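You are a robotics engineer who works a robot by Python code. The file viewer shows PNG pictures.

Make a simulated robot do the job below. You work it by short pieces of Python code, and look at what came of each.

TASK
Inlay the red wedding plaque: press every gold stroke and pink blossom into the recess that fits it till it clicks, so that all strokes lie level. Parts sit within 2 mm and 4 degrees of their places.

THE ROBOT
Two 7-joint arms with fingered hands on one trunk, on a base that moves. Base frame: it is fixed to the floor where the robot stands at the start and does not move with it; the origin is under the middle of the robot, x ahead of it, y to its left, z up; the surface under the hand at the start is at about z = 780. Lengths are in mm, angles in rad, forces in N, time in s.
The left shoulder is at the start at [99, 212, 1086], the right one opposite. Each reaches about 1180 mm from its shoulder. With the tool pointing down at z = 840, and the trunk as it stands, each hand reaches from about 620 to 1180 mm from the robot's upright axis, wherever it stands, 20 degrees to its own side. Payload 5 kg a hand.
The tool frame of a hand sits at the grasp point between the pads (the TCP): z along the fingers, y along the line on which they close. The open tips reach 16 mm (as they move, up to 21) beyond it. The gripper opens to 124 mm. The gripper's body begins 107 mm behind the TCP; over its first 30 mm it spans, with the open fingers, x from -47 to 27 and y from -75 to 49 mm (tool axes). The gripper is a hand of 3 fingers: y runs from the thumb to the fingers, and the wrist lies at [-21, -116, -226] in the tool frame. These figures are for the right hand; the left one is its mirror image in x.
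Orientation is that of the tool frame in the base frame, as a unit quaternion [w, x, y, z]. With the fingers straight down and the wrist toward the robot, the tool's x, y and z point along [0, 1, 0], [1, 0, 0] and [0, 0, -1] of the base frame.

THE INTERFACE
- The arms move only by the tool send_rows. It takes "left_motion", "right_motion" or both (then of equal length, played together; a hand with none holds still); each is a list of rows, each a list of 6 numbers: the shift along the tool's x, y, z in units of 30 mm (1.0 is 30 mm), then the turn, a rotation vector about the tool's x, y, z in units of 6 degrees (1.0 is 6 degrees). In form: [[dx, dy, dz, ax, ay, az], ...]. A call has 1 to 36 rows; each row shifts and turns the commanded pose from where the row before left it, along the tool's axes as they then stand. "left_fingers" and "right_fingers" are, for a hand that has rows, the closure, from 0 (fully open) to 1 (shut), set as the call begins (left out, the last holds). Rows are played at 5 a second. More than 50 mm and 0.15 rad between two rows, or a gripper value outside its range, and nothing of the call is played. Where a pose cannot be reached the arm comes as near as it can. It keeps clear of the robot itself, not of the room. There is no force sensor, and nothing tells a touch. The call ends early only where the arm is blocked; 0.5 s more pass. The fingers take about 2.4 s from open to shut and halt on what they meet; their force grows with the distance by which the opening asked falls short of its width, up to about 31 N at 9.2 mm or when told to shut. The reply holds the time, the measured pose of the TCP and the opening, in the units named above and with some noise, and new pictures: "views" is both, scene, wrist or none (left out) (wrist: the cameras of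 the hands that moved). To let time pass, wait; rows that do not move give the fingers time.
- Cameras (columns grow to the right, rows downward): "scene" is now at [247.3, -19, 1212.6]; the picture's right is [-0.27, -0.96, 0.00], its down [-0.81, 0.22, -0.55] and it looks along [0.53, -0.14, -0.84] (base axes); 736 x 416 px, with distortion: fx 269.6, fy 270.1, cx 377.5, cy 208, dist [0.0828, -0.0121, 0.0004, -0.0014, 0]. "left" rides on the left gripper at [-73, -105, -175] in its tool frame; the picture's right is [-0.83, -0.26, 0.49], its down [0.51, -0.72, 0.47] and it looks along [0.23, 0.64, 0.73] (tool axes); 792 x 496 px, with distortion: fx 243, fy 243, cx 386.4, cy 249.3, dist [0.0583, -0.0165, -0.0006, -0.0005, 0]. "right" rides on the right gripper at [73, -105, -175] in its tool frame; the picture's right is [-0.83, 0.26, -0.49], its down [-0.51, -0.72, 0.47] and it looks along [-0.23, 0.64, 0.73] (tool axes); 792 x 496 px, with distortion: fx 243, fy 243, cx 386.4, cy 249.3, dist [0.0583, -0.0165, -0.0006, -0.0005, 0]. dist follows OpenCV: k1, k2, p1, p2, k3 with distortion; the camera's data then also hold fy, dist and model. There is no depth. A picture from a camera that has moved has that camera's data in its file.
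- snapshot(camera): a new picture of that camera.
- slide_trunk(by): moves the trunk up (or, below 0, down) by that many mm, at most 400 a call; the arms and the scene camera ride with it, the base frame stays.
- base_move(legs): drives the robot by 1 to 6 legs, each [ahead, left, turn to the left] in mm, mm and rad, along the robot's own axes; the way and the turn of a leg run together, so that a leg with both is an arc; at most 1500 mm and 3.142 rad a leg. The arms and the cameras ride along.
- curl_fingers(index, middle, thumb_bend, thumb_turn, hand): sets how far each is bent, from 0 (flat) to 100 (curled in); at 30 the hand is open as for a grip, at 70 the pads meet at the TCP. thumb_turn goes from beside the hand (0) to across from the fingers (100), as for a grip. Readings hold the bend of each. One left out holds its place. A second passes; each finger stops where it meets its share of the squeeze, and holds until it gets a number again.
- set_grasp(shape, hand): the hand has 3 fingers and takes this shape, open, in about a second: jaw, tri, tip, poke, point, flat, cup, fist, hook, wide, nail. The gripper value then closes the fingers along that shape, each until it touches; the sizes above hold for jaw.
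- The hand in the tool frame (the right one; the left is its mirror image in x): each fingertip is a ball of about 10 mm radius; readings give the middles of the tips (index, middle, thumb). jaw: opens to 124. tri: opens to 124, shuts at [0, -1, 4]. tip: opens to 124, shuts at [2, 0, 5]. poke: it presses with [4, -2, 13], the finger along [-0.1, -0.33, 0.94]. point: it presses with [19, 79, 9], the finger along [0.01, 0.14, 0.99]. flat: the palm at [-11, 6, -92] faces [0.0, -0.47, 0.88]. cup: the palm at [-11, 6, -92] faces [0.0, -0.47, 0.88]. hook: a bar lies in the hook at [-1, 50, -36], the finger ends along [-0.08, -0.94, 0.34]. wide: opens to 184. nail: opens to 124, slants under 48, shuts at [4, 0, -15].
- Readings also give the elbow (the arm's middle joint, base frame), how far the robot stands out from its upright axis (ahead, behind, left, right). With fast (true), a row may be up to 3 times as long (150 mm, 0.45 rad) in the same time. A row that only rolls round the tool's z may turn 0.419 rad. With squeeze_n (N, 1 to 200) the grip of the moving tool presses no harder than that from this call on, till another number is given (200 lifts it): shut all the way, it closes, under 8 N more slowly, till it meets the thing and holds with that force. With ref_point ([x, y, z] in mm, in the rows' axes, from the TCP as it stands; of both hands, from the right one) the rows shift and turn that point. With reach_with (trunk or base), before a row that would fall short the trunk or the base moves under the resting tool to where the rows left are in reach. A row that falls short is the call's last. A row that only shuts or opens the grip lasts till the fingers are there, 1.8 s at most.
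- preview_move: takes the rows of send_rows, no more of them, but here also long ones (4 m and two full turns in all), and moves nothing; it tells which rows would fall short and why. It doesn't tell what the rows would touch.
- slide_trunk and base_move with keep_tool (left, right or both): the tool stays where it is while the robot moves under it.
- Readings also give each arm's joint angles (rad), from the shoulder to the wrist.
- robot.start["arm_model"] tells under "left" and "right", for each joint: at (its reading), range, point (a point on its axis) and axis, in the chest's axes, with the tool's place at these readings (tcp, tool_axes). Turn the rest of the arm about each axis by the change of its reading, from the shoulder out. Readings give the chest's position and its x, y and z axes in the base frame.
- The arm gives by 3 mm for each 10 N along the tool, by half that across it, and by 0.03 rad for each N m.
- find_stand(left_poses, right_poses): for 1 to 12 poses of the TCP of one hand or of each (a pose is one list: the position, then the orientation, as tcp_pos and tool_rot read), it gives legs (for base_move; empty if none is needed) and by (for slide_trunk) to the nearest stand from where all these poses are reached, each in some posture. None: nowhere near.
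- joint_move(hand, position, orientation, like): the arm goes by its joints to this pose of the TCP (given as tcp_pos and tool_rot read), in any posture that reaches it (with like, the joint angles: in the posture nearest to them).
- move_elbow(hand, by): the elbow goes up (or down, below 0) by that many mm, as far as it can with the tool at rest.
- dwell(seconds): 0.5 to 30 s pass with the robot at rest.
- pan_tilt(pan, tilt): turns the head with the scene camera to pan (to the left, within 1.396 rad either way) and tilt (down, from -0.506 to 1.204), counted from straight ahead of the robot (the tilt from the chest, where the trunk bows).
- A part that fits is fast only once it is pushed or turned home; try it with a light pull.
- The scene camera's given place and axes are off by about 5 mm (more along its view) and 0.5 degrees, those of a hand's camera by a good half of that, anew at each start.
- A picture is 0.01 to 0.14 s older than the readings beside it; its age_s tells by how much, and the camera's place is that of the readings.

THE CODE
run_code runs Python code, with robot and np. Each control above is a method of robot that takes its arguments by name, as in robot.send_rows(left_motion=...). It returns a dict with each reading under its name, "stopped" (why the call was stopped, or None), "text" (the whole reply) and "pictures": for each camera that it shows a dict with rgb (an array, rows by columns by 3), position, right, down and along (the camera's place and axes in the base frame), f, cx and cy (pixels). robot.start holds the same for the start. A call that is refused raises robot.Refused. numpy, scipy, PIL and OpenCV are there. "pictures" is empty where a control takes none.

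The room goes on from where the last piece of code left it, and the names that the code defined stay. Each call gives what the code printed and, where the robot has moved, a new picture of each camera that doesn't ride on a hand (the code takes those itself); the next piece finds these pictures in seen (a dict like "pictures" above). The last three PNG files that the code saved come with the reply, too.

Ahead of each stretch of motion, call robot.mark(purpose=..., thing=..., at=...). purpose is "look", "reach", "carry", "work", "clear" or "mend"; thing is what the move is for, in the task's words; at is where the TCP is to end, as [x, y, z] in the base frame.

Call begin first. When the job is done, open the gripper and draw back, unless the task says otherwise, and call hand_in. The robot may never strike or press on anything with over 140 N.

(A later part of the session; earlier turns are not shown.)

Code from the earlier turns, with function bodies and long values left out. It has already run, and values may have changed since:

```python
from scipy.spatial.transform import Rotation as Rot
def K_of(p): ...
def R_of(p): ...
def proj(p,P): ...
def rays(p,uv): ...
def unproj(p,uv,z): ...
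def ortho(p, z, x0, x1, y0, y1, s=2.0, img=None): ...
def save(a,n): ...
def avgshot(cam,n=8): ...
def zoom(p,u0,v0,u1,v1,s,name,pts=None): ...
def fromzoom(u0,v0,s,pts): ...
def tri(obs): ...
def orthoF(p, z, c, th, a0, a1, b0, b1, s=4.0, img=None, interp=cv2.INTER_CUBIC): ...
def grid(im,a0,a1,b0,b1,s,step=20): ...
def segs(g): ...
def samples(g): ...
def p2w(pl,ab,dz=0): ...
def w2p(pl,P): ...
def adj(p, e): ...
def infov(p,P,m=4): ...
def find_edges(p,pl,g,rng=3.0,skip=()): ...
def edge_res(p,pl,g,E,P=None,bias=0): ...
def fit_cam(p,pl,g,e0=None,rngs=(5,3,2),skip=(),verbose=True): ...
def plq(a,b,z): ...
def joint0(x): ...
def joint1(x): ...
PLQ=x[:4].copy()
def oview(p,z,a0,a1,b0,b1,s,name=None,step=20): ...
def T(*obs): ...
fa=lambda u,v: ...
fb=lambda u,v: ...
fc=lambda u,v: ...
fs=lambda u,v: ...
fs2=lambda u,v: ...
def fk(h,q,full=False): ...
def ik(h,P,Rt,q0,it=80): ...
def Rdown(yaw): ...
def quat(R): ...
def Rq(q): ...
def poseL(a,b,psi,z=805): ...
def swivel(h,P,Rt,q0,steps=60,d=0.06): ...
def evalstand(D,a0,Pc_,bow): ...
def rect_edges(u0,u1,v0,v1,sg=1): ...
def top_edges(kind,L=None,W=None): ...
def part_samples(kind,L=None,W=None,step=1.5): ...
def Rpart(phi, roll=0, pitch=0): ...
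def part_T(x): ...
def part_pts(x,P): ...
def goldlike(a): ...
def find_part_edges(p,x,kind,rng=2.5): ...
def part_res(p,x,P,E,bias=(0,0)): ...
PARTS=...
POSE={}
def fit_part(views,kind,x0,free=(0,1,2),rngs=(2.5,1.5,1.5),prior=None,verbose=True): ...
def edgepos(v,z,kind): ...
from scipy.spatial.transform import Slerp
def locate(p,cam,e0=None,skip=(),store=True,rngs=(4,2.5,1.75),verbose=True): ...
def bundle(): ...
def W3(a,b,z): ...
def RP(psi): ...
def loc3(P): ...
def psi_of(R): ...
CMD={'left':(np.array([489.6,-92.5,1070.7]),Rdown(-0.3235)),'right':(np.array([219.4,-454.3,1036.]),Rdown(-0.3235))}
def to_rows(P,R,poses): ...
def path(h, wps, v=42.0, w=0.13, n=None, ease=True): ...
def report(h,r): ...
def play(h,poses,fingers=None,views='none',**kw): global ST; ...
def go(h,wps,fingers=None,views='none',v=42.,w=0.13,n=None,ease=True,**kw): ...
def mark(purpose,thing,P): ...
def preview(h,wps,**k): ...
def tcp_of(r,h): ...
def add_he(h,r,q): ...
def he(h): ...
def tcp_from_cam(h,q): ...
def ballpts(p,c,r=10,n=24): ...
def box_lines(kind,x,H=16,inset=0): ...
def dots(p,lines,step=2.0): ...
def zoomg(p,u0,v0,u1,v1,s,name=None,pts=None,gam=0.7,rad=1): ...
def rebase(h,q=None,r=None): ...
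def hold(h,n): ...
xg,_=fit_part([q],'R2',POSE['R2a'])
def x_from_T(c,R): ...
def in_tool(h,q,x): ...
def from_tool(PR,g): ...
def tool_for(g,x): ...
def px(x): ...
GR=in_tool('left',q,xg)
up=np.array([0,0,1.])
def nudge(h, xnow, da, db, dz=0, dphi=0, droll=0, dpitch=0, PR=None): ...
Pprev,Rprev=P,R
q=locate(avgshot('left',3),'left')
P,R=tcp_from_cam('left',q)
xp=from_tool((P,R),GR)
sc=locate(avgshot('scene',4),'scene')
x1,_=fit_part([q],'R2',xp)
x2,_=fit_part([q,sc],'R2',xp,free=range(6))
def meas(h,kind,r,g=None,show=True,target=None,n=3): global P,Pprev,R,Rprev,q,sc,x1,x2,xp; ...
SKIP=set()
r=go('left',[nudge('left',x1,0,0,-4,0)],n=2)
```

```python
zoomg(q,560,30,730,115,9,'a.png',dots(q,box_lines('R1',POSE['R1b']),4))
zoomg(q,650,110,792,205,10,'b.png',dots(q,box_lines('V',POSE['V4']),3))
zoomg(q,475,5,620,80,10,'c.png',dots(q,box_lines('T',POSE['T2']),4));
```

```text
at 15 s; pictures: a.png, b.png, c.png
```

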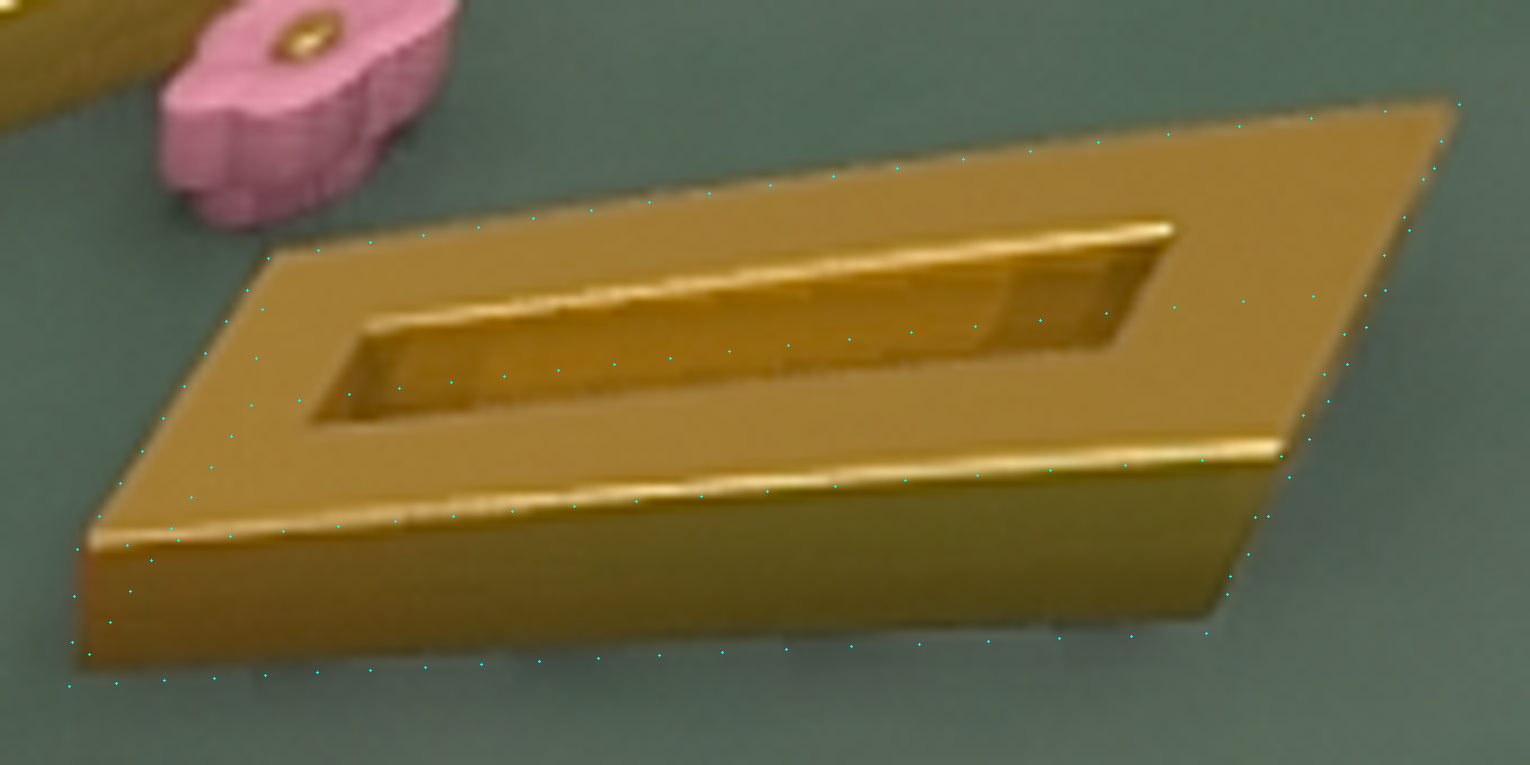

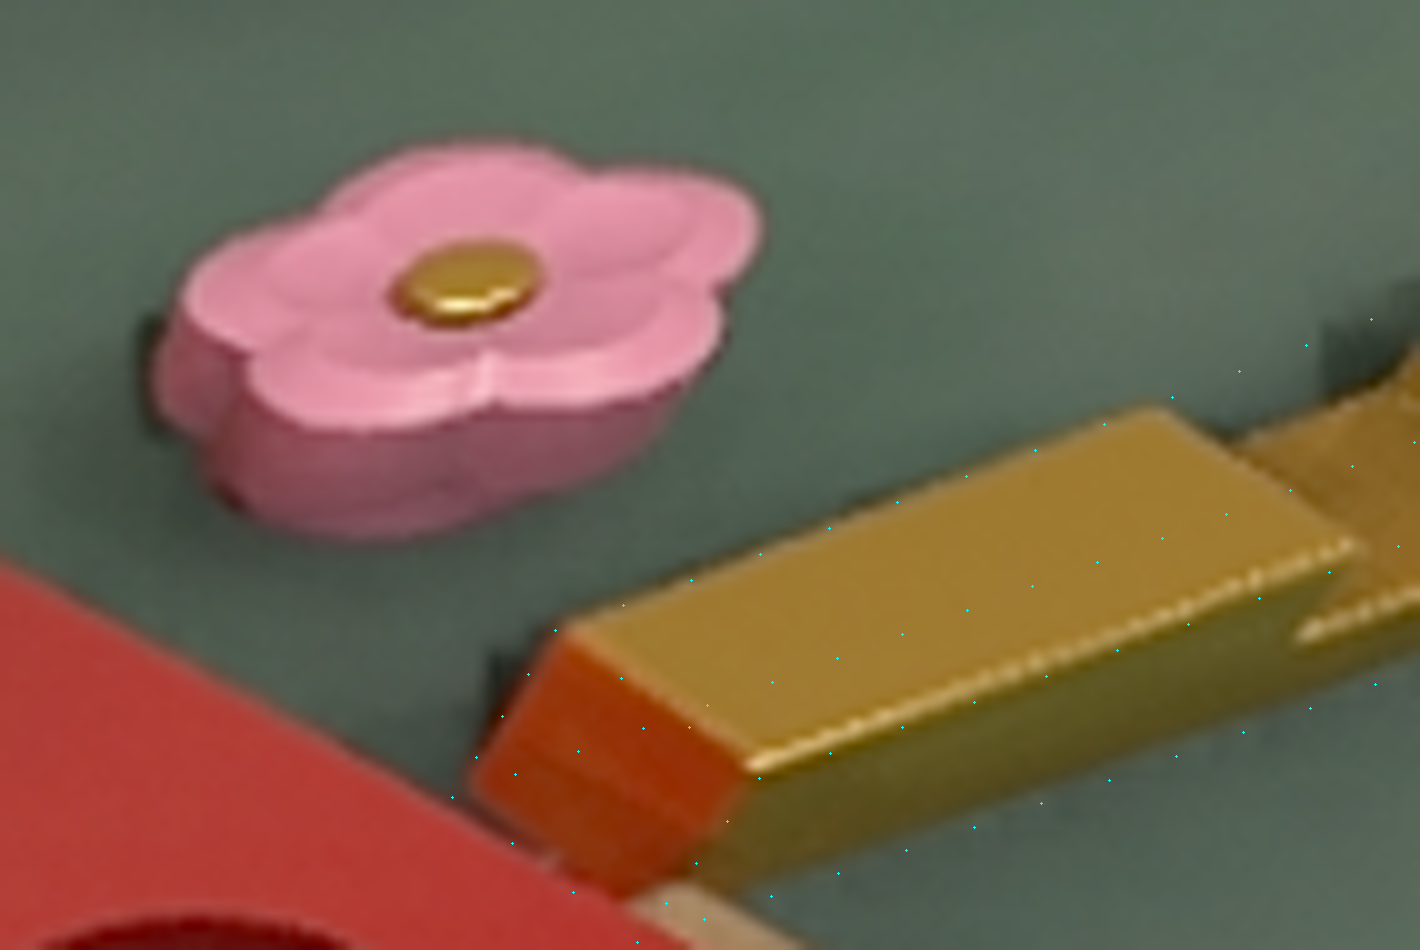

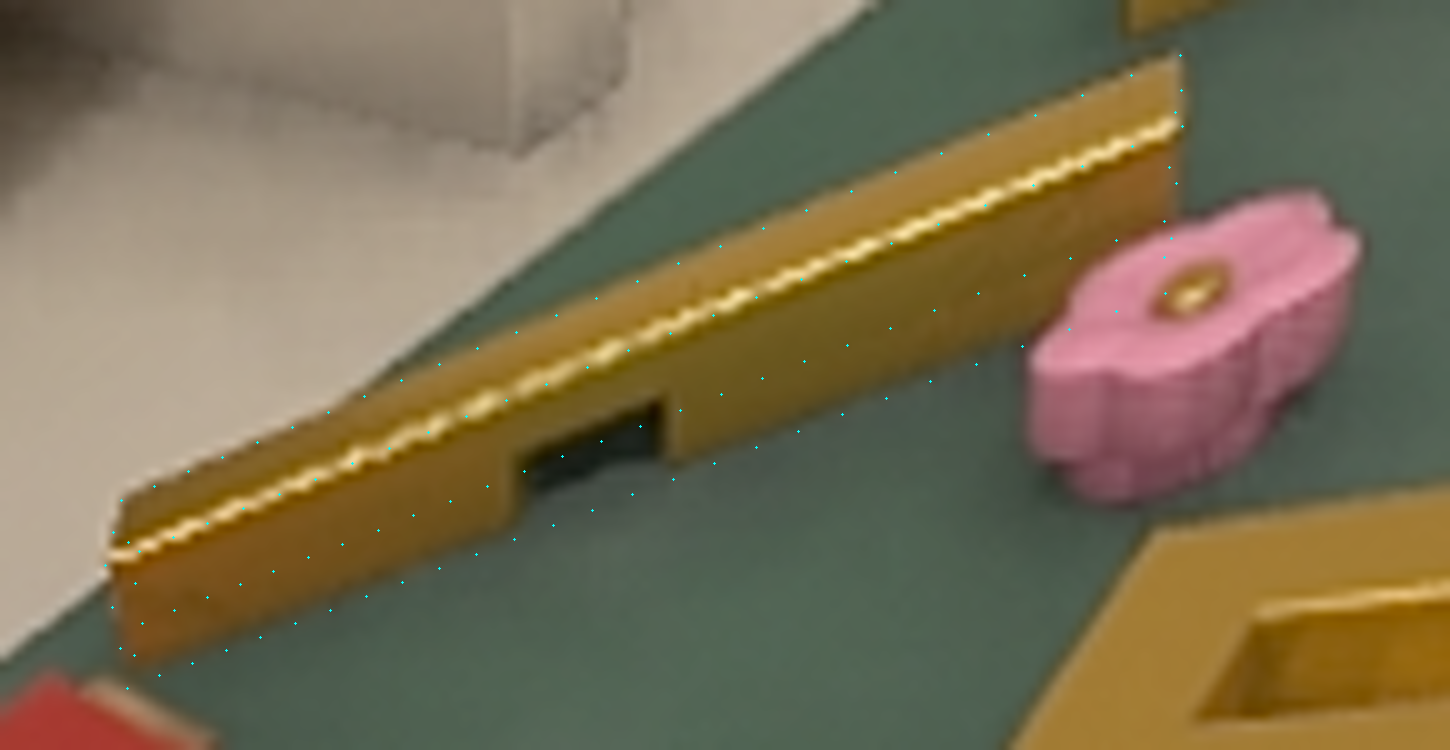

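```python
def clos(w): return float(np.clip(1-w/123.0,0,1))
P0,R0=CMD['left']
LAG={'left':np.array([-1.5,0.6,-1.5]),'right':np.zeros(3)}   # actual minus commanded, plaque frame
def aim(h,a,b,z): return W3(a-LAG[h][0],b-LAG[h][1],z-LAG[h][2])
mark('work','gold stroke (large ring)',W3(-62,-91,26))
play('left',[(P0+3*up,R0),(P0+5.5*up,R0),(P0+7*up,R0)],fingers=clos(56))
Pq=aim('left',-62,-92+1.0,34)
go('left',[(Pq,R0)],n=2)
r=play('left',hold('left',3),fingers=clos(13))
Pprev,Rprev=P,R
q=locate(avgshot('left',3),'left'); add_he('left',r,q); P,R=tcp_from_cam('left',q); print(loc3(P))
sc=locate(avgshot('scene',4),'scene')
x2,_=fit_part([q,sc],'R2',x2,free=range(6)); fit_part([q],'R2',[-62,-92,0,14],free=(3,4,5))
zoomg(q,330,245,480,385,7,'a.png',dots(q,box_lines('R2',x2),3)); zoomg(sc,300,160,400,250,10,'b.png');
```

```text
t=16.4 left at [-63.  -90.   18.4] psi 0.9 | meas-cmd [-1.   1.3 -1.4] [-0.17  0.4   0.19] w 53.0 [[0.1, 37.2, 4.8], [12.9, -4.5, -66.3], [1.0, -39.4, 4.0]] stopped: None
t=17.2 left at [-62.4 -90.   34.4] psi 0.9 | meas-cmd [-1.9  1.6 -1.1] [-0.17  0.4   0.19] w 56.8 [[0.7, 38.3, 6.0], [13.2, -5.1, -57.1], [0.3, -40.0, 4.4]] stopped: None
t=19.0 left at [-62.3 -89.8  34.6] psi 0.9 | meas-cmd [-1.8  1.8 -0.9] [-0.17  0.4   0.19] w 12.4 [[-1.9, 16.2, 4.6], [13.2, -5.2, -55.9], [0.1, -17.9, 4.5]] stopped: None
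left n 1006 mad 0.058 e [3.01 0.92 0.2 ] [-0.31  0.44 -0.04]
[-62.66553596 -89.84578943  34.72646635]
scene n 887 mad 0.077 e [-1.34  2.78 -7.62] [ 0.28 -0.37 -0.24]
R2 [-62.17 -91.26  -0.37  10.18   0.52  -0.6 ] [185, 249] mad 0.1 bias [0.08 0.02]
R2 [-62.   -92.     0.    11.53  -0.25  -0.02] [184] mad 0.08 bias [-0.03  0.  ]
at 19 s; pictures: scene, a.png, b.png
```

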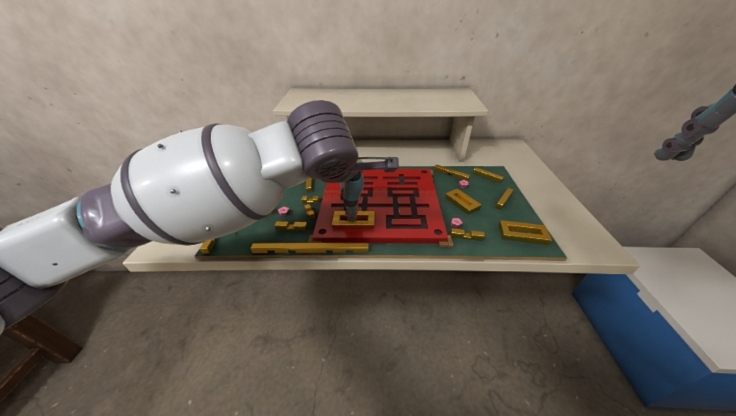

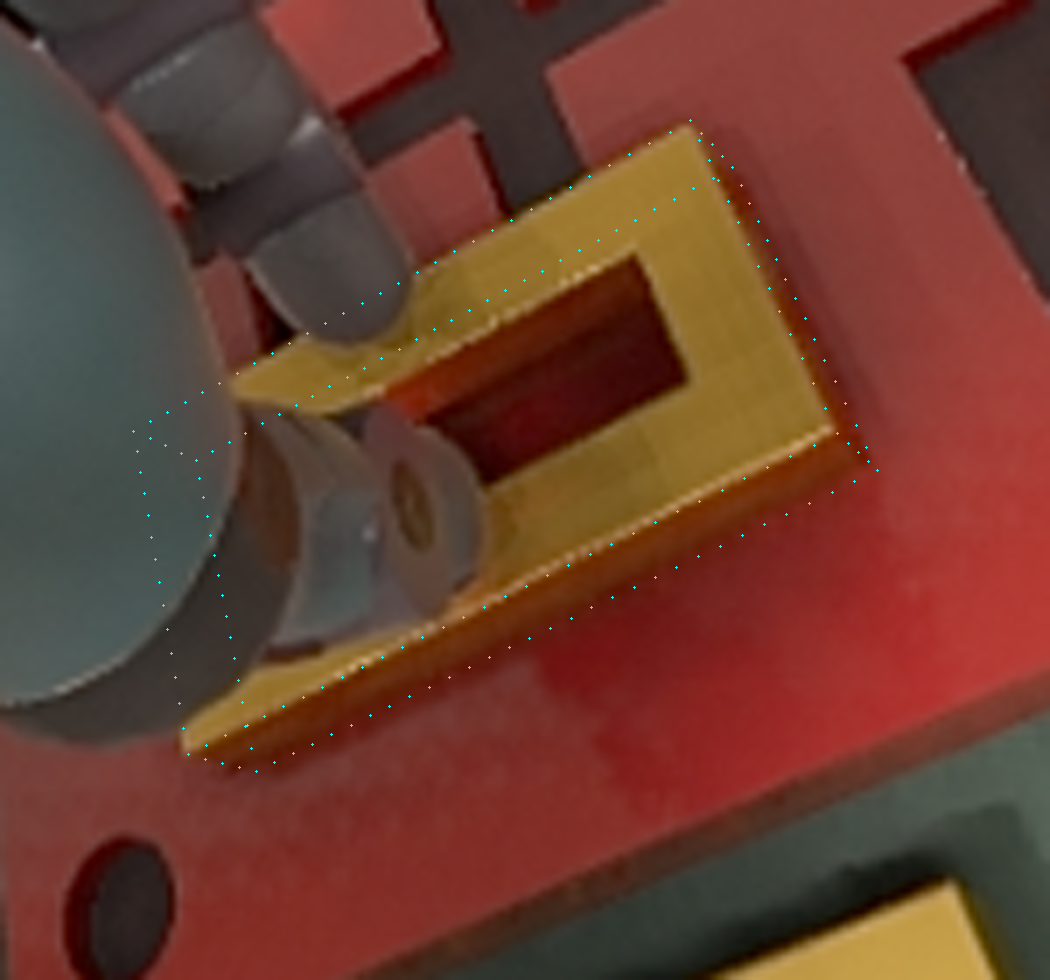

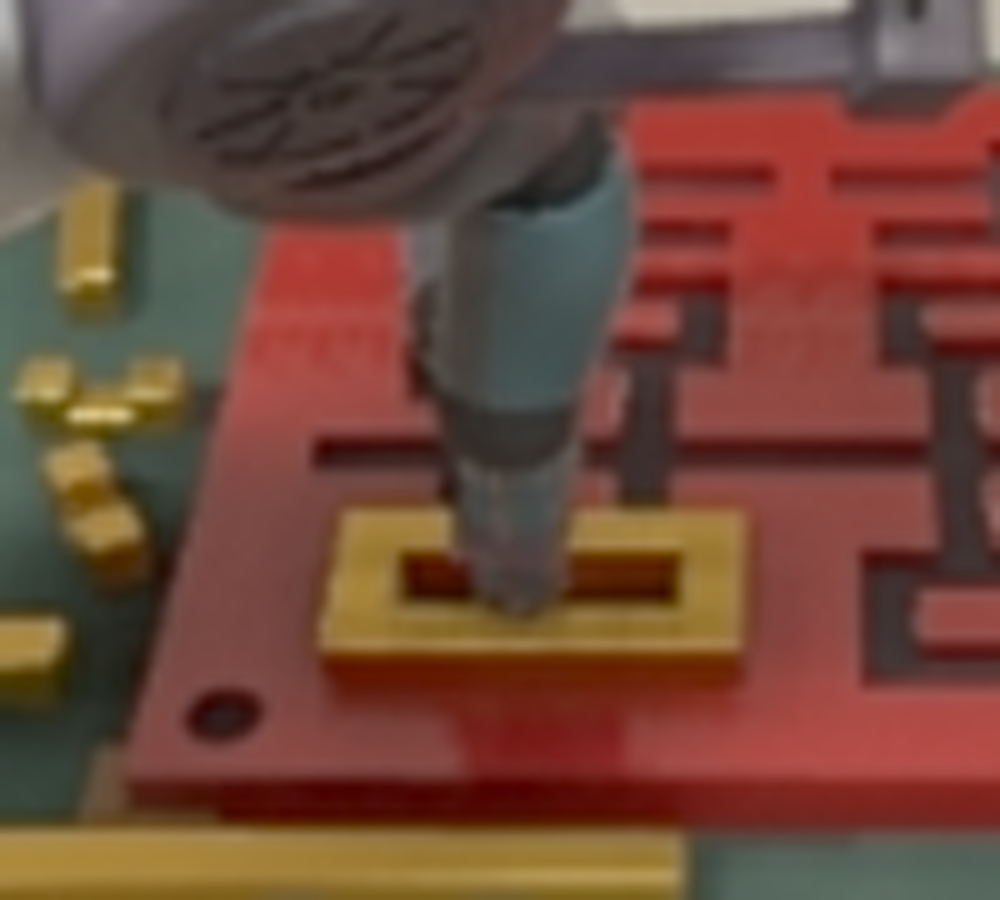

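```python
def seat(h,kind,tg,z0=11.3,free=(3,4,5)):
    global q,sc,P,R
    q=locate(avgshot(h,3),h,skip=SKIP,verbose=False); P,R=tcp_from_cam(h,q); print('cam tcp',np.round(loc3(P),2),'lag',np.round(loc3(P)-loc3(CMD[h][0]),2),'n',q['n'])
    return fit_part([q],kind,[tg[0],tg[1],tg[2],z0],free=free)[0]
P0,R0=CMD['left']
r=go('left',[(P0-13*up,R0)],n=3)
xs=seat('left','R2',(-62,-92,0)); seat('left','R2',(-62,-92,0),free=(3,))
zoomg(q,330,235,480,375,7,'a.png',dots(q,box_lines('R2',xs,11),3));
```

```text
t=20.0 left at [-61.6 -89.3  26.5] psi 0.9 | meas-cmd [-1.1  2.3  4. ] [-0.43  0.35  0.19] w 12.6 [[-1.9, 16.2, 4.6], [13.2, -5.2, -55.9], [0.1, -17.9, 4.5]] stopped: None
cam tcp [-62.25 -90.2   27.22] lag [-1.75  1.4   4.72] n 996
R2 [-62.   -92.     0.     9.67   0.25   0.11] [156] mad 0.09 bias [-0.  0.]
cam tcp [-62.25 -90.19  27.21] lag [-1.75  1.41  4.71] n 995
R2 [-62.   -92.     0.     9.65   0.     0.  ] [153] mad 0.1 bias [0. 0.]
at 20 s; pictures: scene, a.png
```

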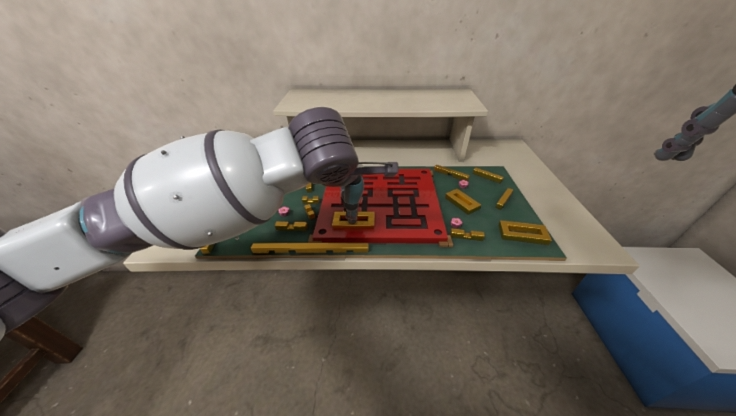

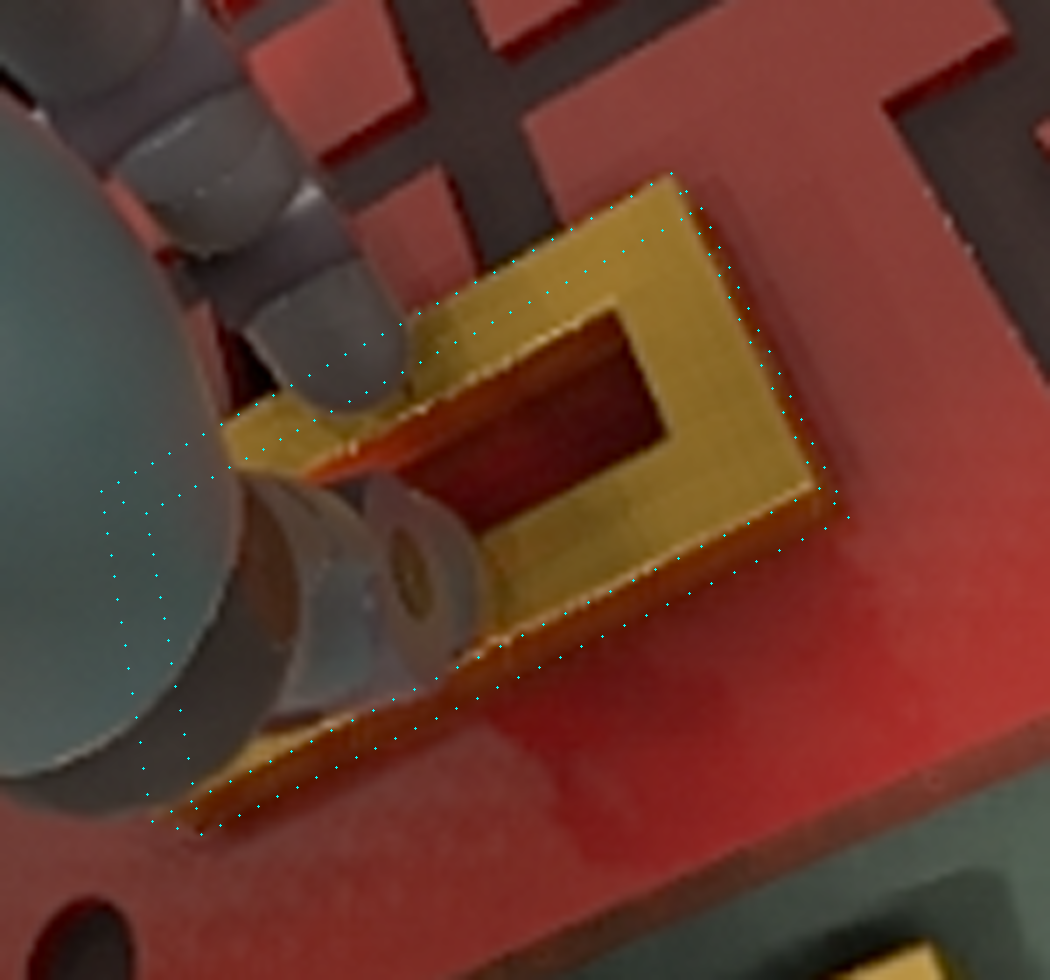

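```python
P0,R0=CMD['left']
r=go('left',[(P0-5*up,R0)],n=1)
xs=seat('left','R2',(-62,-92,0),10)
```

```text
t=20.5 left at [-61.5 -89.4  26.4] psi 0.9 | meas-cmd [-1.   2.2  8.9] [-0.52  0.28  0.19] w 12.7 [[-1.9, 16.2, 4.6], [13.2, -5.2, -55.9], [0.1, -17.9, 4.5]] stopped: None
cam tcp [-62.23 -90.18  27.12] lag [-1.73  1.42  9.62] n 994
R2 [-62.   -92.     0.     9.66   0.24   0.06] [151] mad 0.09 bias [-0.  0.]
at 21 s; pictures: scene
```

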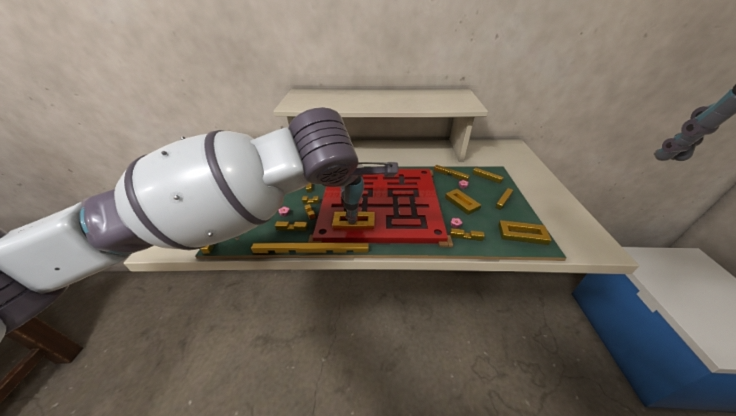

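```python
P0,R0=CMD['left']
mark('work','gold stroke (large ring)',W3(-62,-91,18))
go('left',[(P0+13.5*up,R0)],n=2)
xs=seat('left','R2',(-62,-92,0),10)
play('left',hold('left',2),fingers=clos(56))
LAG['left']=np.array([-1.6,1.0,-1.0])
r=go('left',[(aim('left',-62,-92+1.0,18.0),R0)],n=2)
r=play('left',hold('left',1),fingers=1.0,squeeze_n=5)
xs=seat('left','R2',(-62,-92,0),10)
P0,R0=CMD['left']
r=go('left',[(P0+3*up,R0)],n=2)
xs=seat('left','R2',(-62,-92,0),10)
zoomg(q,330,235,480,375,7,'a.png',dots(q,box_lines('R2',xs,10),3));
```

```text
t=21.4 left at [-62.1 -90.9  30.7] psi 0.9 | meas-cmd [-1.6  0.7 -0.3] [-0.17  0.4   0.19] w 12.9 [[-1.9, 16.2, 4.6], [13.2, -5.2, -55.9], [0.3, -16.6, 4.1]] stopped: None
cam tcp [-61.45 -90.1   30.61] lag [-0.95  1.5  -0.39] n 997
R2 [-62.   -92.     0.     9.74  -0.01   0.08] [172] mad 0.09 bias [-0.01  0.  ]
t=22.9 left at [-62.1 -90.7  30.6] psi 0.9 | meas-cmd [-1.6  0.9 -0.4] [-0.17  0.4   0.19] w 54.7 [[0.0, 38.3, 4.8], [13.2, -5.2, -55.9], [-0.3, -39.0, 3.8]] stopped: None
t=23.8 left at [-61.6 -90.8  18.8] psi 0.8 | meas-cmd [-1.2  1.2 -0.2] [-0.27  0.33  0.28] w 54.7 [[0.0, 38.3, 4.8], [13.2, -5.2, -55.9], [-0.3, -39.0, 3.8]] stopped: None
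t=25.1 left at [-61.9 -90.9  18.6] psi 1.0 | meas-cmd [-1.5  1.1 -0.4] [-0.2   0.24  0.03] w 42.3 [[-1.2, 30.7, 5.3], [13.2, -4.4, -61.0], [-0.1, -32.5, 2.9]] stopped: None
cam tcp [-61.43 -90.63  18.24] lag [-1.03  1.37 -0.76] n 967
R2 [-62.   -92.     0.     9.65  -0.15  -0.03] [174] mad 0.07 bias [-0.01  0.  ]
t=26.0 left at [-62.  -90.3  20.8] psi 1.0 | meas-cmd [-1.6  1.7 -1.2] [-0.2   0.24  0.03] w 40.3 [[-1.2, 28.2, 4.8], [12.7, -3.0, -69.4], [0.4, -28.8, 2.8]] stopped: None
cam tcp [-61.36 -90.57  21.57] lag [-0.96  1.43 -0.43] n 973
R2 [-62.   -92.     0.     9.66  -0.04  -0.12] [167] mad 0.08 bias [0. 0.]
at 26 s; pictures: scene, a.png
```

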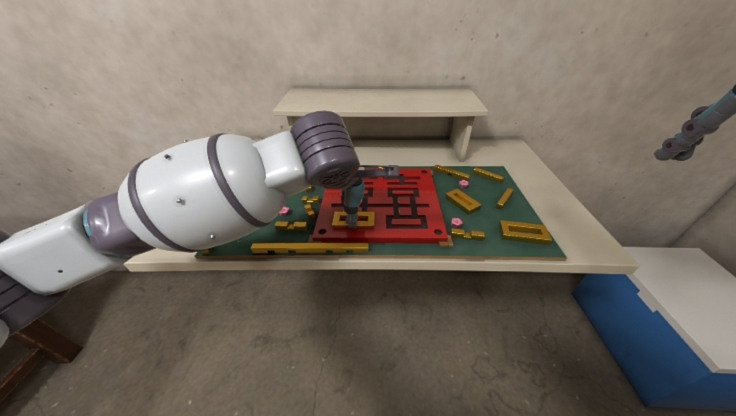

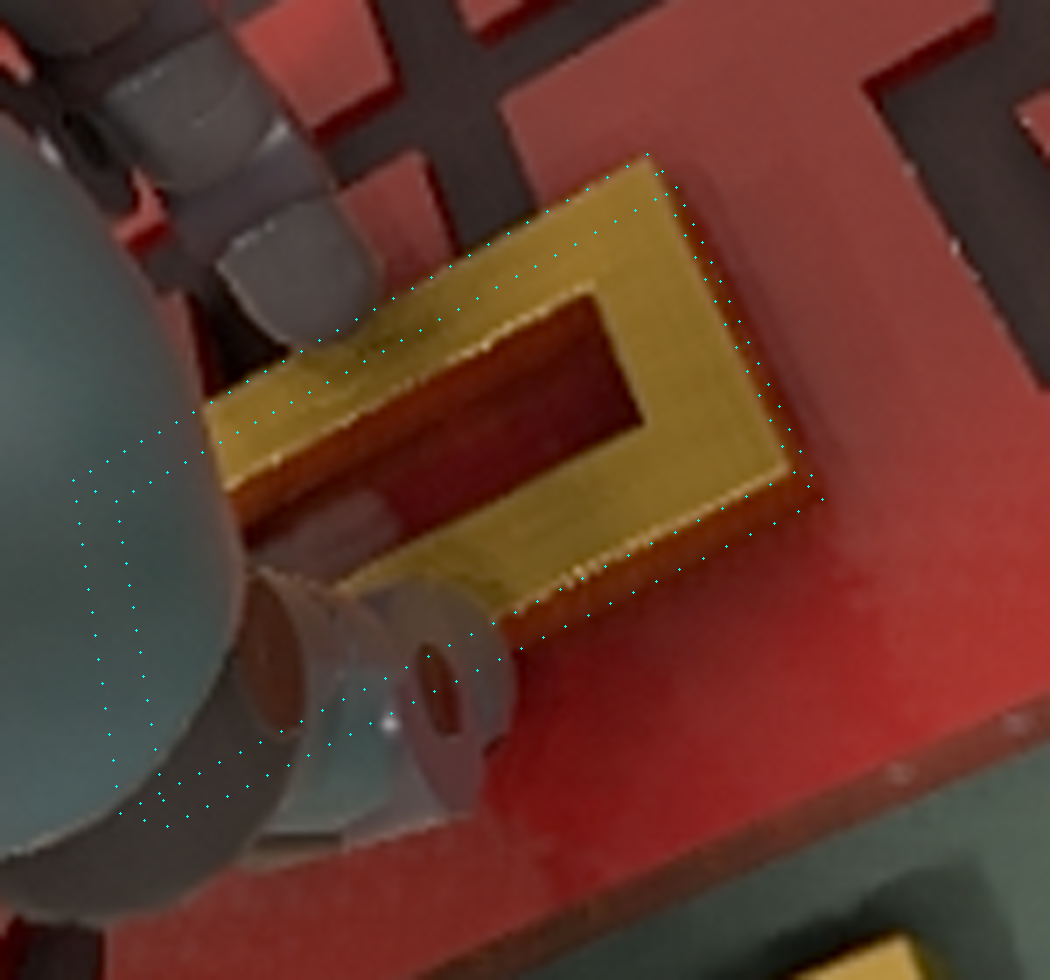

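```python
LAGR={'left':np.eye(3),'right':np.eye(3)}
def setlag(h):
    LAG[h]=loc3(P)-loc3(CMD[h][0]); LAGR[h]=CMD[h][1].T@R
def cmdpose(h,Pd,Rd): 
    l=loc3(Pd); return aim(h,*l),Rd@LAGR[h].T
def actual(h):
    l=loc3(CMD[h][0])+LAG[h]; return W3(*l),CMD[h][1]@LAGR[h]
def look(h,r=None,lag=True,scene=False,verbose=False):
    global q,sc,P,R
    q=locate(avgshot(h,3),h,skip=SKIP,verbose=verbose)
    if r is not None and q['n']>400: add_he(h,r,q)
    P,R=tcp_from_cam(h,q); print('cam tcp',np.round(loc3(P),2),round(psi_of(R),2),'lag',np.round(loc3(P)-loc3(CMD[h][0]),2),'n',q['n'])
    if lag: setlag(h)
    if scene: sc=locate(avgshot('scene',4),'scene',skip=SKIP,verbose=False)
def slerp(R0,R1,t): return Slerp([0,1],Rot.from_matrix([R0,R1]))(t).as_matrix()
def arc(h,Pd,Rd,zc=44.,zmid=None,via=None):
    # up, across and straight down to the commanded pose (Pd,Rd); zc: clear height of the TCP over the plaque
    P0,R0=CMD[h]; z0=P0[2]-PLQ[2]; z1=Pd[2]-PLQ[2]; d=np.linalg.norm((Pd-P0)[:2]); wps=[]
    zmid=zmid or zc+min(22,d*0.07)
    def at(f,z):
        p_=P0+(Pd-P0)*f; p_[2]=PLQ[2]+z; return p_,slerp(R0,Rd,f)
    if z0<zc-14: wps.append(at(0,zc-10))
    if via is not None: wps+=via
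    else: wps+=[at(0.1,max(zc+2,z0)),at(0.5,max(zmid,(z0+z1)/2)),at(0.92,zc+2)] if d>120 else [at(0.5,max(zmid,z0))]
    if z1<zc-14: wps.append(at(1,zc-10))
    return wps+[(Pd,Rd)]
MID={'left':np.array([-0.4,-1.0,0]),'right':np.array([0.4,-1.0,0])}
def grasp_pose(h,x,psi,u=0.,z=1.3):
    Rg=RP(psi); a=x[0]+u*np.cos(x[2]); b=x[1]+u*np.sin(x[2])
    return W3(a,b,z)-Rg@MID[h],Rg
def showpart(p,kind,x,name='a.png',H=16,m=25):
    d=dots(p,box_lines(kind,x,H),3); lo=np.maximum(d.min(0)-m,0); hi=np.minimum(d.max(0)+m,[792,496]); s=int(max(2,min(9,1000/max(hi-lo))))
    zoomg(p,lo[0],lo[1],hi[0],hi[1],s,name,d)
def pick(h,nm,thing,psi,u=0.,w=None,z=1.3,sq=20,first=None,via=None,zc=44.,close=True):
    global GR,xg,HELD
    kind=PARTS[nm][0]; x=POSE[nm]; Pd,Rd=grasp_pose(h,x,psi,u,z)
    mark('reach',thing,Pd)
    r=go(h,arc(h,*cmdpose(h,Pd,Rd),zc=zc,via=via),fingers=clos(w))
    if r['stopped']: raise RuntimeError('stopped')
    look(h,r); POSE[nm],_=fit_part([q],kind,POSE[nm]); err=R.T@(P-grasp_pose(h,POSE[nm],psi,u,z)[0]); print('grasp error (tool axes)',np.round(err,1))
    if not close: showpart(q,kind,POSE[nm]); return
    grip(h,nm,sq)
def grip(h,nm,sq=20):
    global GR,xg,HELD
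    kind=PARTS[nm][0]
    r=play(h,hold(h,1),fingers=1.0,squeeze_n=sq)
    look(h,r); xg,_=fit_part([q],kind,POSE[nm],rngs=(4,2.5,1.5,1.5)); GR=in_tool(h,q,xg); HELD=nm; print('in tool',np.round(GR[0],2)); showpart(q,kind,xg)
SKIP|={'r2L'}
setlag('left')
P0,R0=CMD['left']
pick('left','R1a','gold stroke (small ring)',np.degrees(POSE['R1a'][2]),w=54)
```

```text
t=28.5 left at [-315.1  -47.1    2.9] psi 34.3 | meas-cmd [-1.8  2.9  1.1] [-0.42  0.32  0.17] w 54.8 [[0.3, 36.9, 5.0], [13.2, -4.9, -57.1], [0.1, -38.2, 3.2]] stopped: None
cam tcp [-315.48  -48.57    2.4 ] 34.32 lag [-2.22  1.45  0.66] n 159
R1 [-313.82  -48.98   34.31   -2.7     0.      0.  ] [154] mad 0.07 bias [-0.05 -0.04]
grasp error (tool axes) [ 0.7  0.3 -1.1]
t=30.0 left at [-314.6  -46.9    3. ] psi 34.3 | meas-cmd [-1.4  3.1  1.2] [-0.42  0.32  0.17] w 36.8 [[-0.7, 27.2, 5.2], [12.3, -3.6, -63.0], [0.1, -29.0, 2.9]] stopped: None
cam tcp [-315.16  -48.45    2.43] 34.31 lag [-1.91  1.58  0.69] n 160
R1 [-313.92  -48.88   33.54   -2.7     0.      0.  ] [135] mad 0.09 bias [-0.02 -0.05]
in tool [-0.78 -1.06  5.12]
at 30 s; pictures: scene, a.png
```

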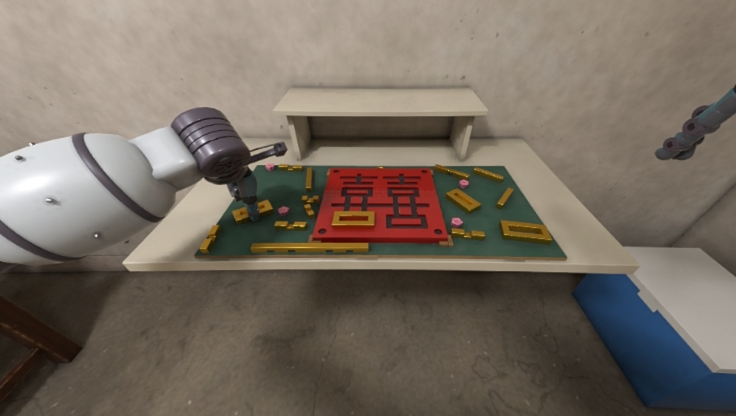

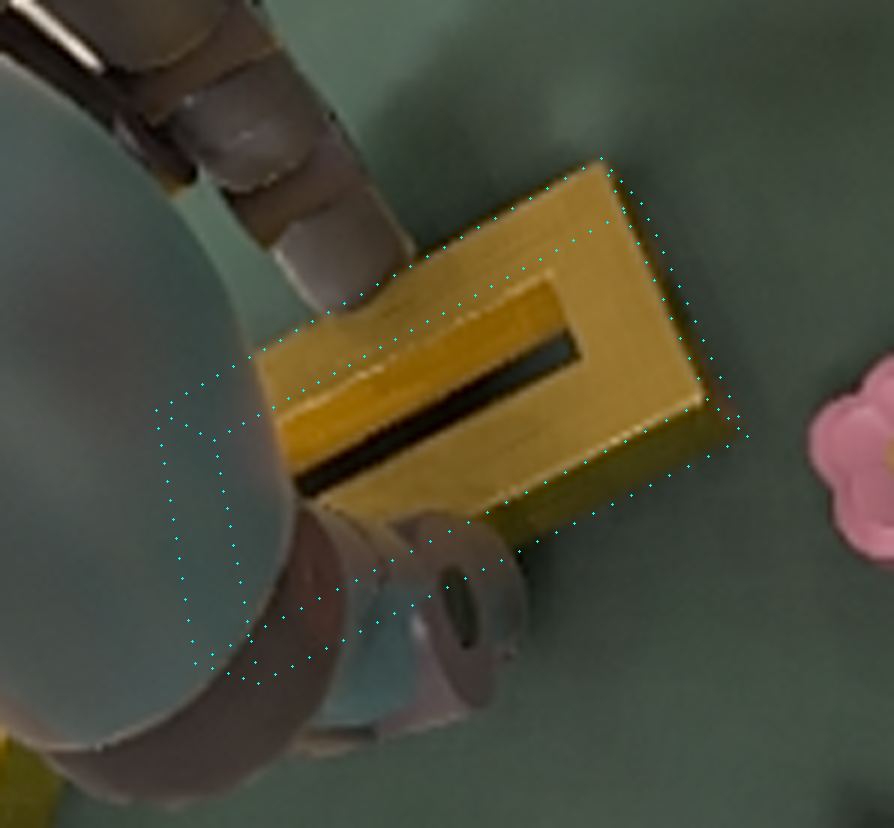

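```python
def carry(h,thing,tg,flip=False,zh=20.,zc=46.,via=None,w=0.13):
    global TG
    TG=np.array([tg[0],tg[1],np.radians(tg[2])]); Pd,Rd=tool_for(GR,[*TG,zh])
    mark('carry',thing,Pd-6*up)
    r=go(h,arc(h,*cmdpose(h,Pd,Rd),zc=zc,via=via),w=w)
    if r['stopped']: raise RuntimeError('stopped')
    hover(h,r)
def hover(h,r=None):
    global xp,x1,x2
    kind=PARTS[HELD][0]
    look(h,r,scene=True); xp=from_tool((P,R),GR); print('pred ',px(xp))
    x1,_=fit_part([q],kind,xp,rngs=(3,2,1.5)); x2,_=fit_part([q,sc],kind,x1,free=range(6),prior=[8,8,.2,1.5,.02,.05])
    print('error a,b,phi',np.round([x1[0]-TG[0],x1[1]-TG[1],np.degrees((x1[2]-TG[2]+np.pi)%(2*np.pi)-np.pi)],2)); showpart(q,kind,x1)
carry('left','gold stroke (small ring)',(-62,25,0))
```

```text
t=32.6 left at [-64.6  25.3  24.2] psi 0.8 | meas-cmd [-3.7  0.8 -0.3] [-0.15  0.57  0.14] w 35.6 [[-0.7, 27.2, 5.2], [12.4, -2.3, -72.3], [0.1, -29.0, 2.9]] stopped: None
cam tcp [-64.49  25.19  23.62] 0.9 lag [-3.61  0.73 -0.81] n 788
pred  [-63.71  24.12   0.13  18.5   -0.31   0.19]
R1 [-63.73  24.13  -0.06  18.5   -0.31   0.19] [149] mad 0.1 bias [0.02 0.  ]
R1 [-63.86  24.64  -0.25  17.64  -0.24  -0.08] [151, 163] mad 0.09 bias [0.08 0.06]
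error a,b,phi [-1.73 -0.87 -0.06]
at 33 s; pictures: scene, a.png
```

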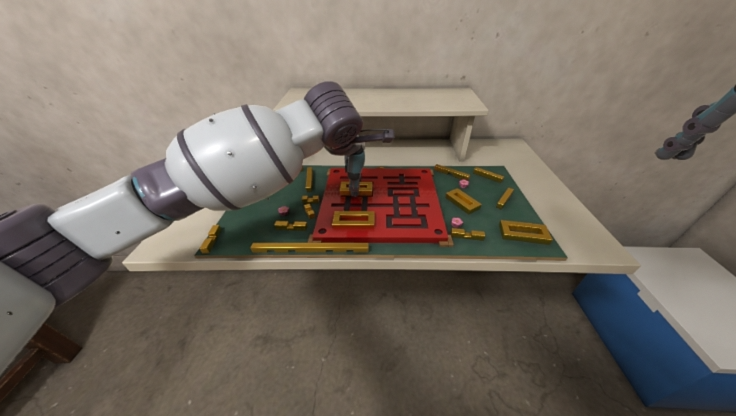

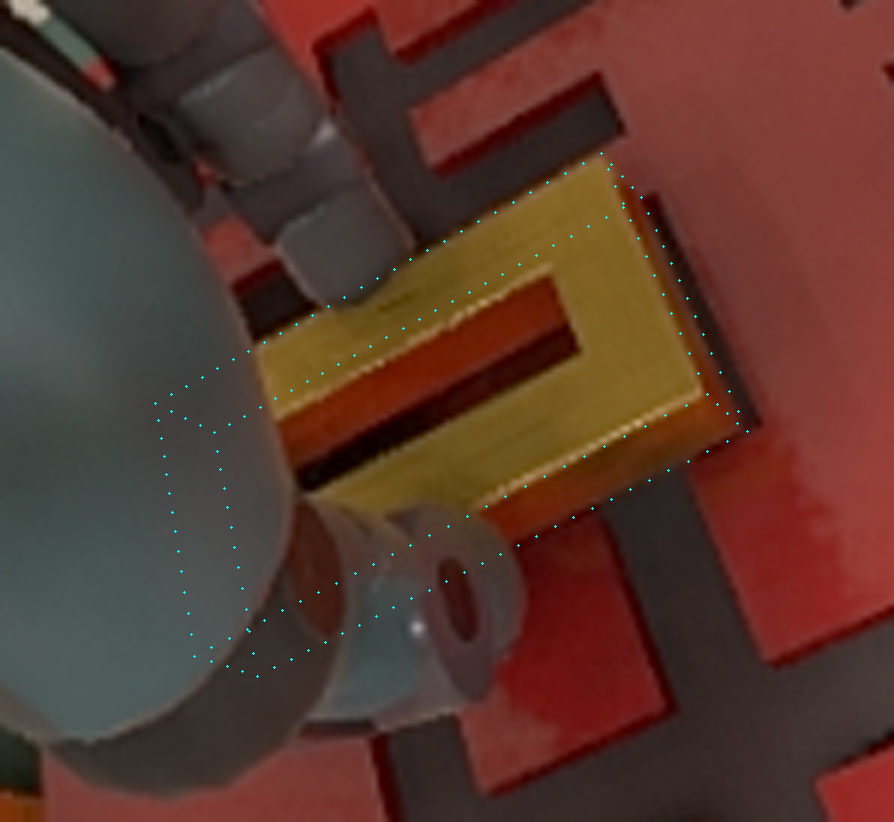

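```python
def insert(h,x=None,ztcp=17.5,level=False):
    global x1
    x=x1 if x is None else x
    dphi=-np.degrees((x[2]-TG[2]+np.pi)%(2*np.pi)-np.pi); dz=ztcp-loc3(P)[2]
    kw=dict(droll=-np.degrees(x[4]),dpitch=-np.degrees(x[5])) if level else {}
    A=nudge(h,x,TG[0]-x[0],TG[1]-x[1],0,dphi,PR=(P,R),**kw)
    r=play(h,[A,(A[0]+dz*0.5*up,A[1]),(A[0]+dz*up,A[1])])
    kind=PARTS[HELD][0]
    look(h,None,lag=False); xp=from_tool((P,R),GR); print('pred ',px(xp))
    x1,_=fit_part([q],kind,xp); fit_part([q],kind,[*TG,xp[3]],free=(3,4,5)); showpart(q,kind,x1)
insert('left')
```

```text
t=33.6 left at [-62.8  24.7  19.4] psi 0.9 | meas-cmd [-3.6 -0.6  1.1] [-0.24  0.5   0.03] w 36.0 [[-0.7, 27.2, 5.2], [12.4, -2.3, -72.3], [-1.1, -29.0, 3.8]] stopped: None
cam tcp [-61.01  25.98  19.94] 0.98 lag [-1.85  0.65  1.63] n 779
pred  [-60.23  24.93   0.21  14.81  -0.11   0.13]
R1 [-59.77  25.06   1.88  14.81  -0.11   0.13] [152] mad 0.09 bias [0.02 0.  ]
R1 [-62.    25.     0.    14.85  -0.54  -2.99] [115] mad 0.1 bias [ 0.02 -0.  ]
at 34 s; pictures: scene, a.png
```

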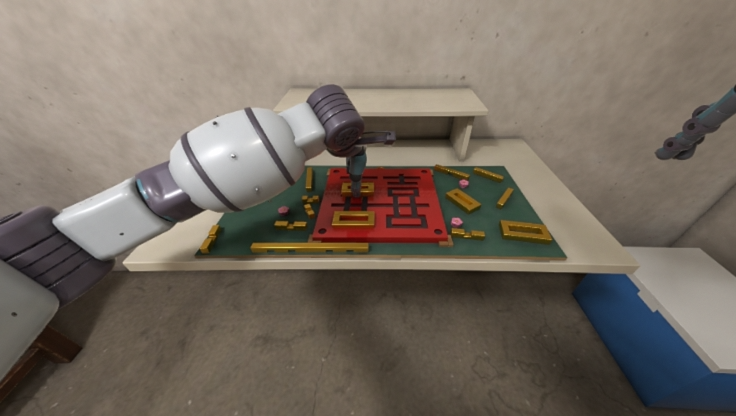

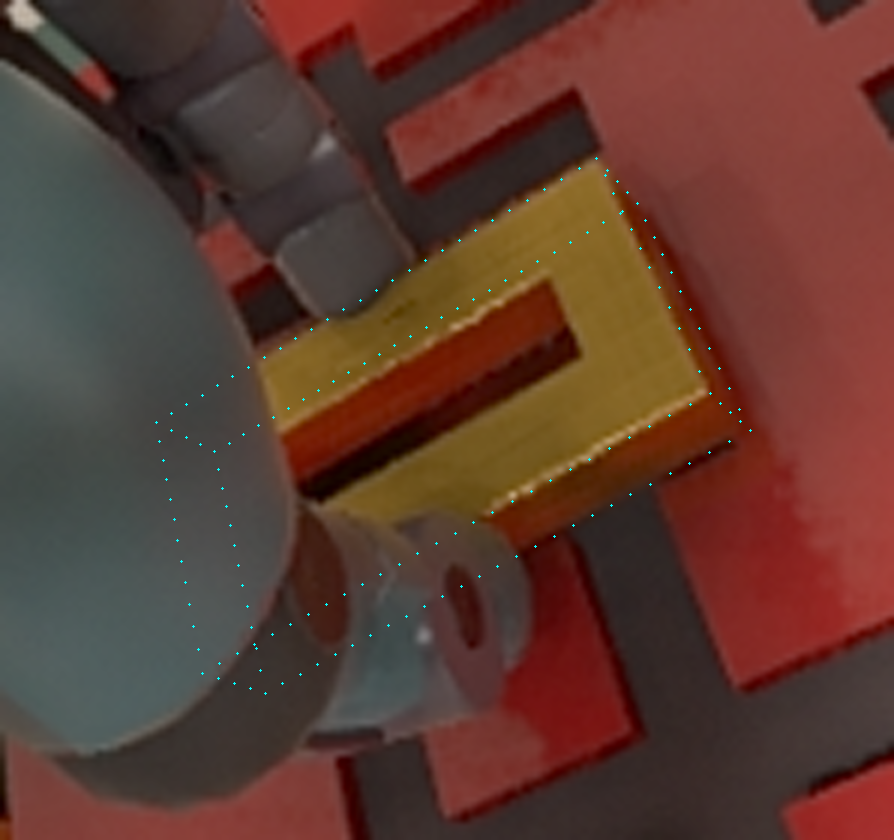

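```python
sc=locate(avgshot('scene',4),'scene',skip=SKIP,verbose=False)
x2,_=fit_part([q,sc],'R1',x1,free=range(6),prior=[8,8,.2,1.5,.05,.1])
Pprev=P.copy()
r=play('left',[nudge('left',x1,-2.0,0,0,0)])
look('left',None,lag=False); xp=from_tool((P,R),GR); print('pred ',px(xp))
x1,_=fit_part([q],'R1',xp); fit_part([q],'R1',[*TG,xp[3]],free=(3,4,5)); showpart(q,'R1',x1)
```

```text
R1 [-60.02  25.91   1.71  13.4    0.4    0.04] [153, 156] mad 0.11 bias [0.11 0.03]
t=34.3 left at [-62.9  26.3  18.3] psi 0.8 | meas-cmd [-1.7  0.9 -0. ] [-0.08  0.47  0.19] w 35.9 [[-0.7, 27.2, 5.2], [12.4, -2.3, -72.3], [-0.4, -29.0, 2.5]] stopped: None
cam tcp [-63.13  26.1   17.56] 0.92 lag [-1.96  0.77 -0.76] n 782
pred  [-62.34  25.04   0.15  12.43  -0.23   0.14]
R1 [-62.24  25.11   0.1   12.43  -0.23   0.14] [150] mad 0.08 bias [0. 0.]
R1 [-62.    25.     0.    12.64  -0.96  -0.21] [153] mad 0.12 bias [0.01 0.  ]
at 34 s; pictures: scene, a.png
```

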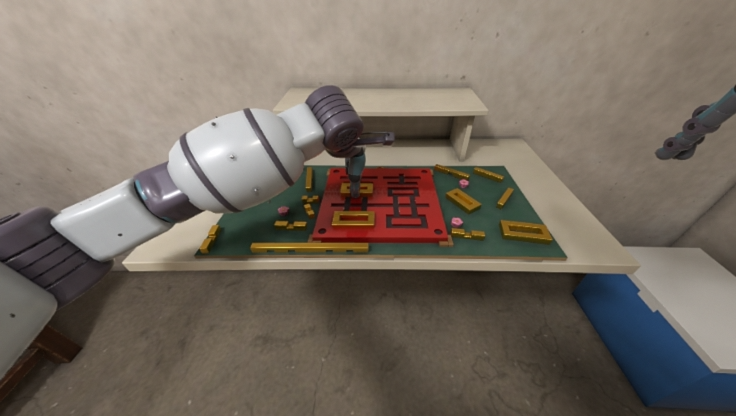

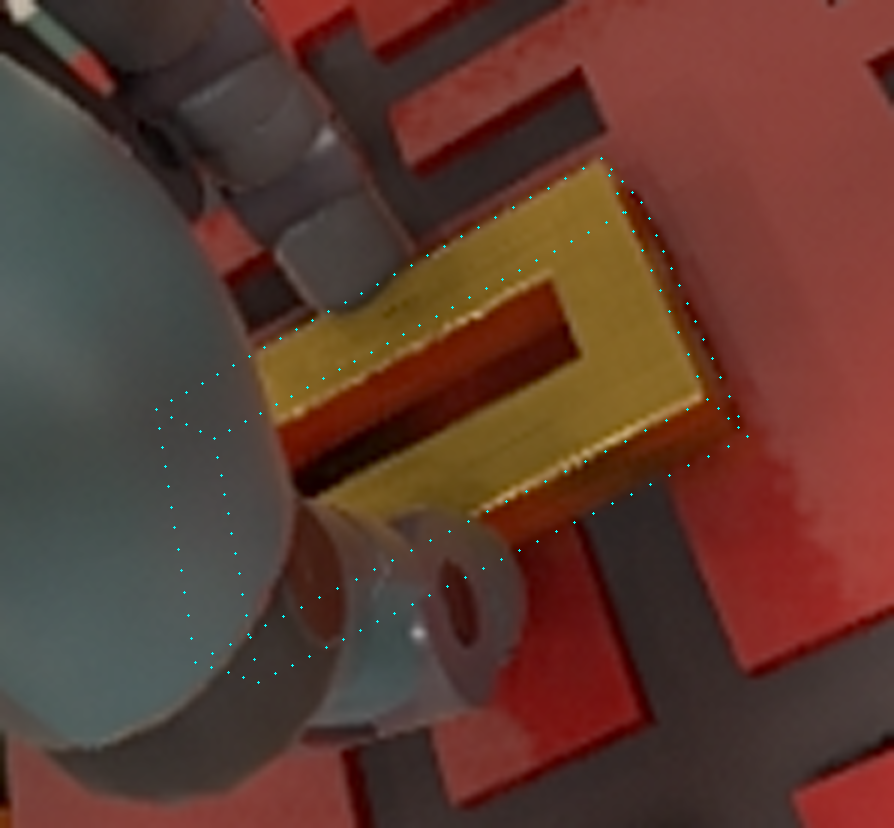

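```python
def release_press(h,thing,wopen,wpress,pts=None,zpress=19.5,zup=33.,psi=None,kind=None,tg=None,wait=None):
    kind=kind or PARTS[HELD][0]; tg=TG if tg is None else tg
    P0,R0=CMD[h]; Ra=R0@LAGR[h]
    pts=pts or [(tg[0],tg[1])]
    Rp=Ra if psi is None else RP(psi)
    def at(ab,z): return cmdpose(h,W3(ab[0],ab[1],z)-Rp@MID[h],Rp)
    mark('work',thing,W3(*pts[0],27))
    z0=actual(h)[0][2]-PLQ[2]
    r=play(h,[(P0,R0),(P0+1.0*up,R0),(P0+(zup-z0)*0.6*up,R0),(P0+(zup-z0)*up,R0)],fingers=clos(wopen))
    n=wait if wait is not None else max(1,int(np.ceil((wopen-wpress)/124*2.4/0.2))-1)
    A=at(pts[0],zup); poses=[(CMD[h][0]+(A[0]-CMD[h][0])*(i+1)/n,slerp(R0,A[1],(i+1)/n)) for i in range(n)]
    for i,ab in enumerate(pts):
        if i: poses+=[at(pts[i-1],zup-1),at(0.5*(np.array(pts[i-1])+np.array(ab)),zup+1),at(ab,zup-1)]
        poses+=[at(ab,28),at(ab,(28+zpress)/2),at(ab,zpress),at(ab,zpress)]
    r=play(h,poses,fingers=clos(wpress))
    return check(h,kind,tg)
def check(h,kind,tg,name='a.png'):
    look(h,None,lag=False)
    xs,_=fit_part([q],kind,[*tg,9.8],free=(3,5) if kind not in('R1','R2') else (3,4,5)); fit_part([q],kind,[*tg,9.7],free=(0,1,2)); showpart(q,kind,xs,name,H=9.7)
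    return xs
setlag('left')
release_press('left','gold stroke (small ring)',48,6.5);
```

```text
t=36.3 left at [-61.7  26.   32.7] psi 1.0 | meas-cmd [-0.6  0.7 -1.1] [-0.08  0.47 -0.06] w 49.0 [[-0.4, 34.2, 4.7], [12.1, -5.3, -57.4], [-0.4, -35.1, 2.7]] stopped: None
t=39.4 left at [-60.7  26.1  26.9] psi 0.9 | meas-cmd [-0.3  0.9  6.6] [-0.45  0.2   0.1 ] w 7.2 [[-3.3, 13.0, 5.0], [13.4, -5.0, -56.9], [0.3, -14.4, 2.7]] stopped: None
cam tcp [-61.03  26.29  27.  ] 0.92 lag [-0.58  1.07  6.75] n 805
R1 [-62.    25.     0.     9.47   0.71  -0.1 ] [125] mad 0.08 bias [-0.02  0.  ]
R1 [-62.    24.86   0.07   9.7    0.     0.  ] [124] mad 0.08 bias [0.01 0.  ]
at 39 s; pictures: scene, a.png
```

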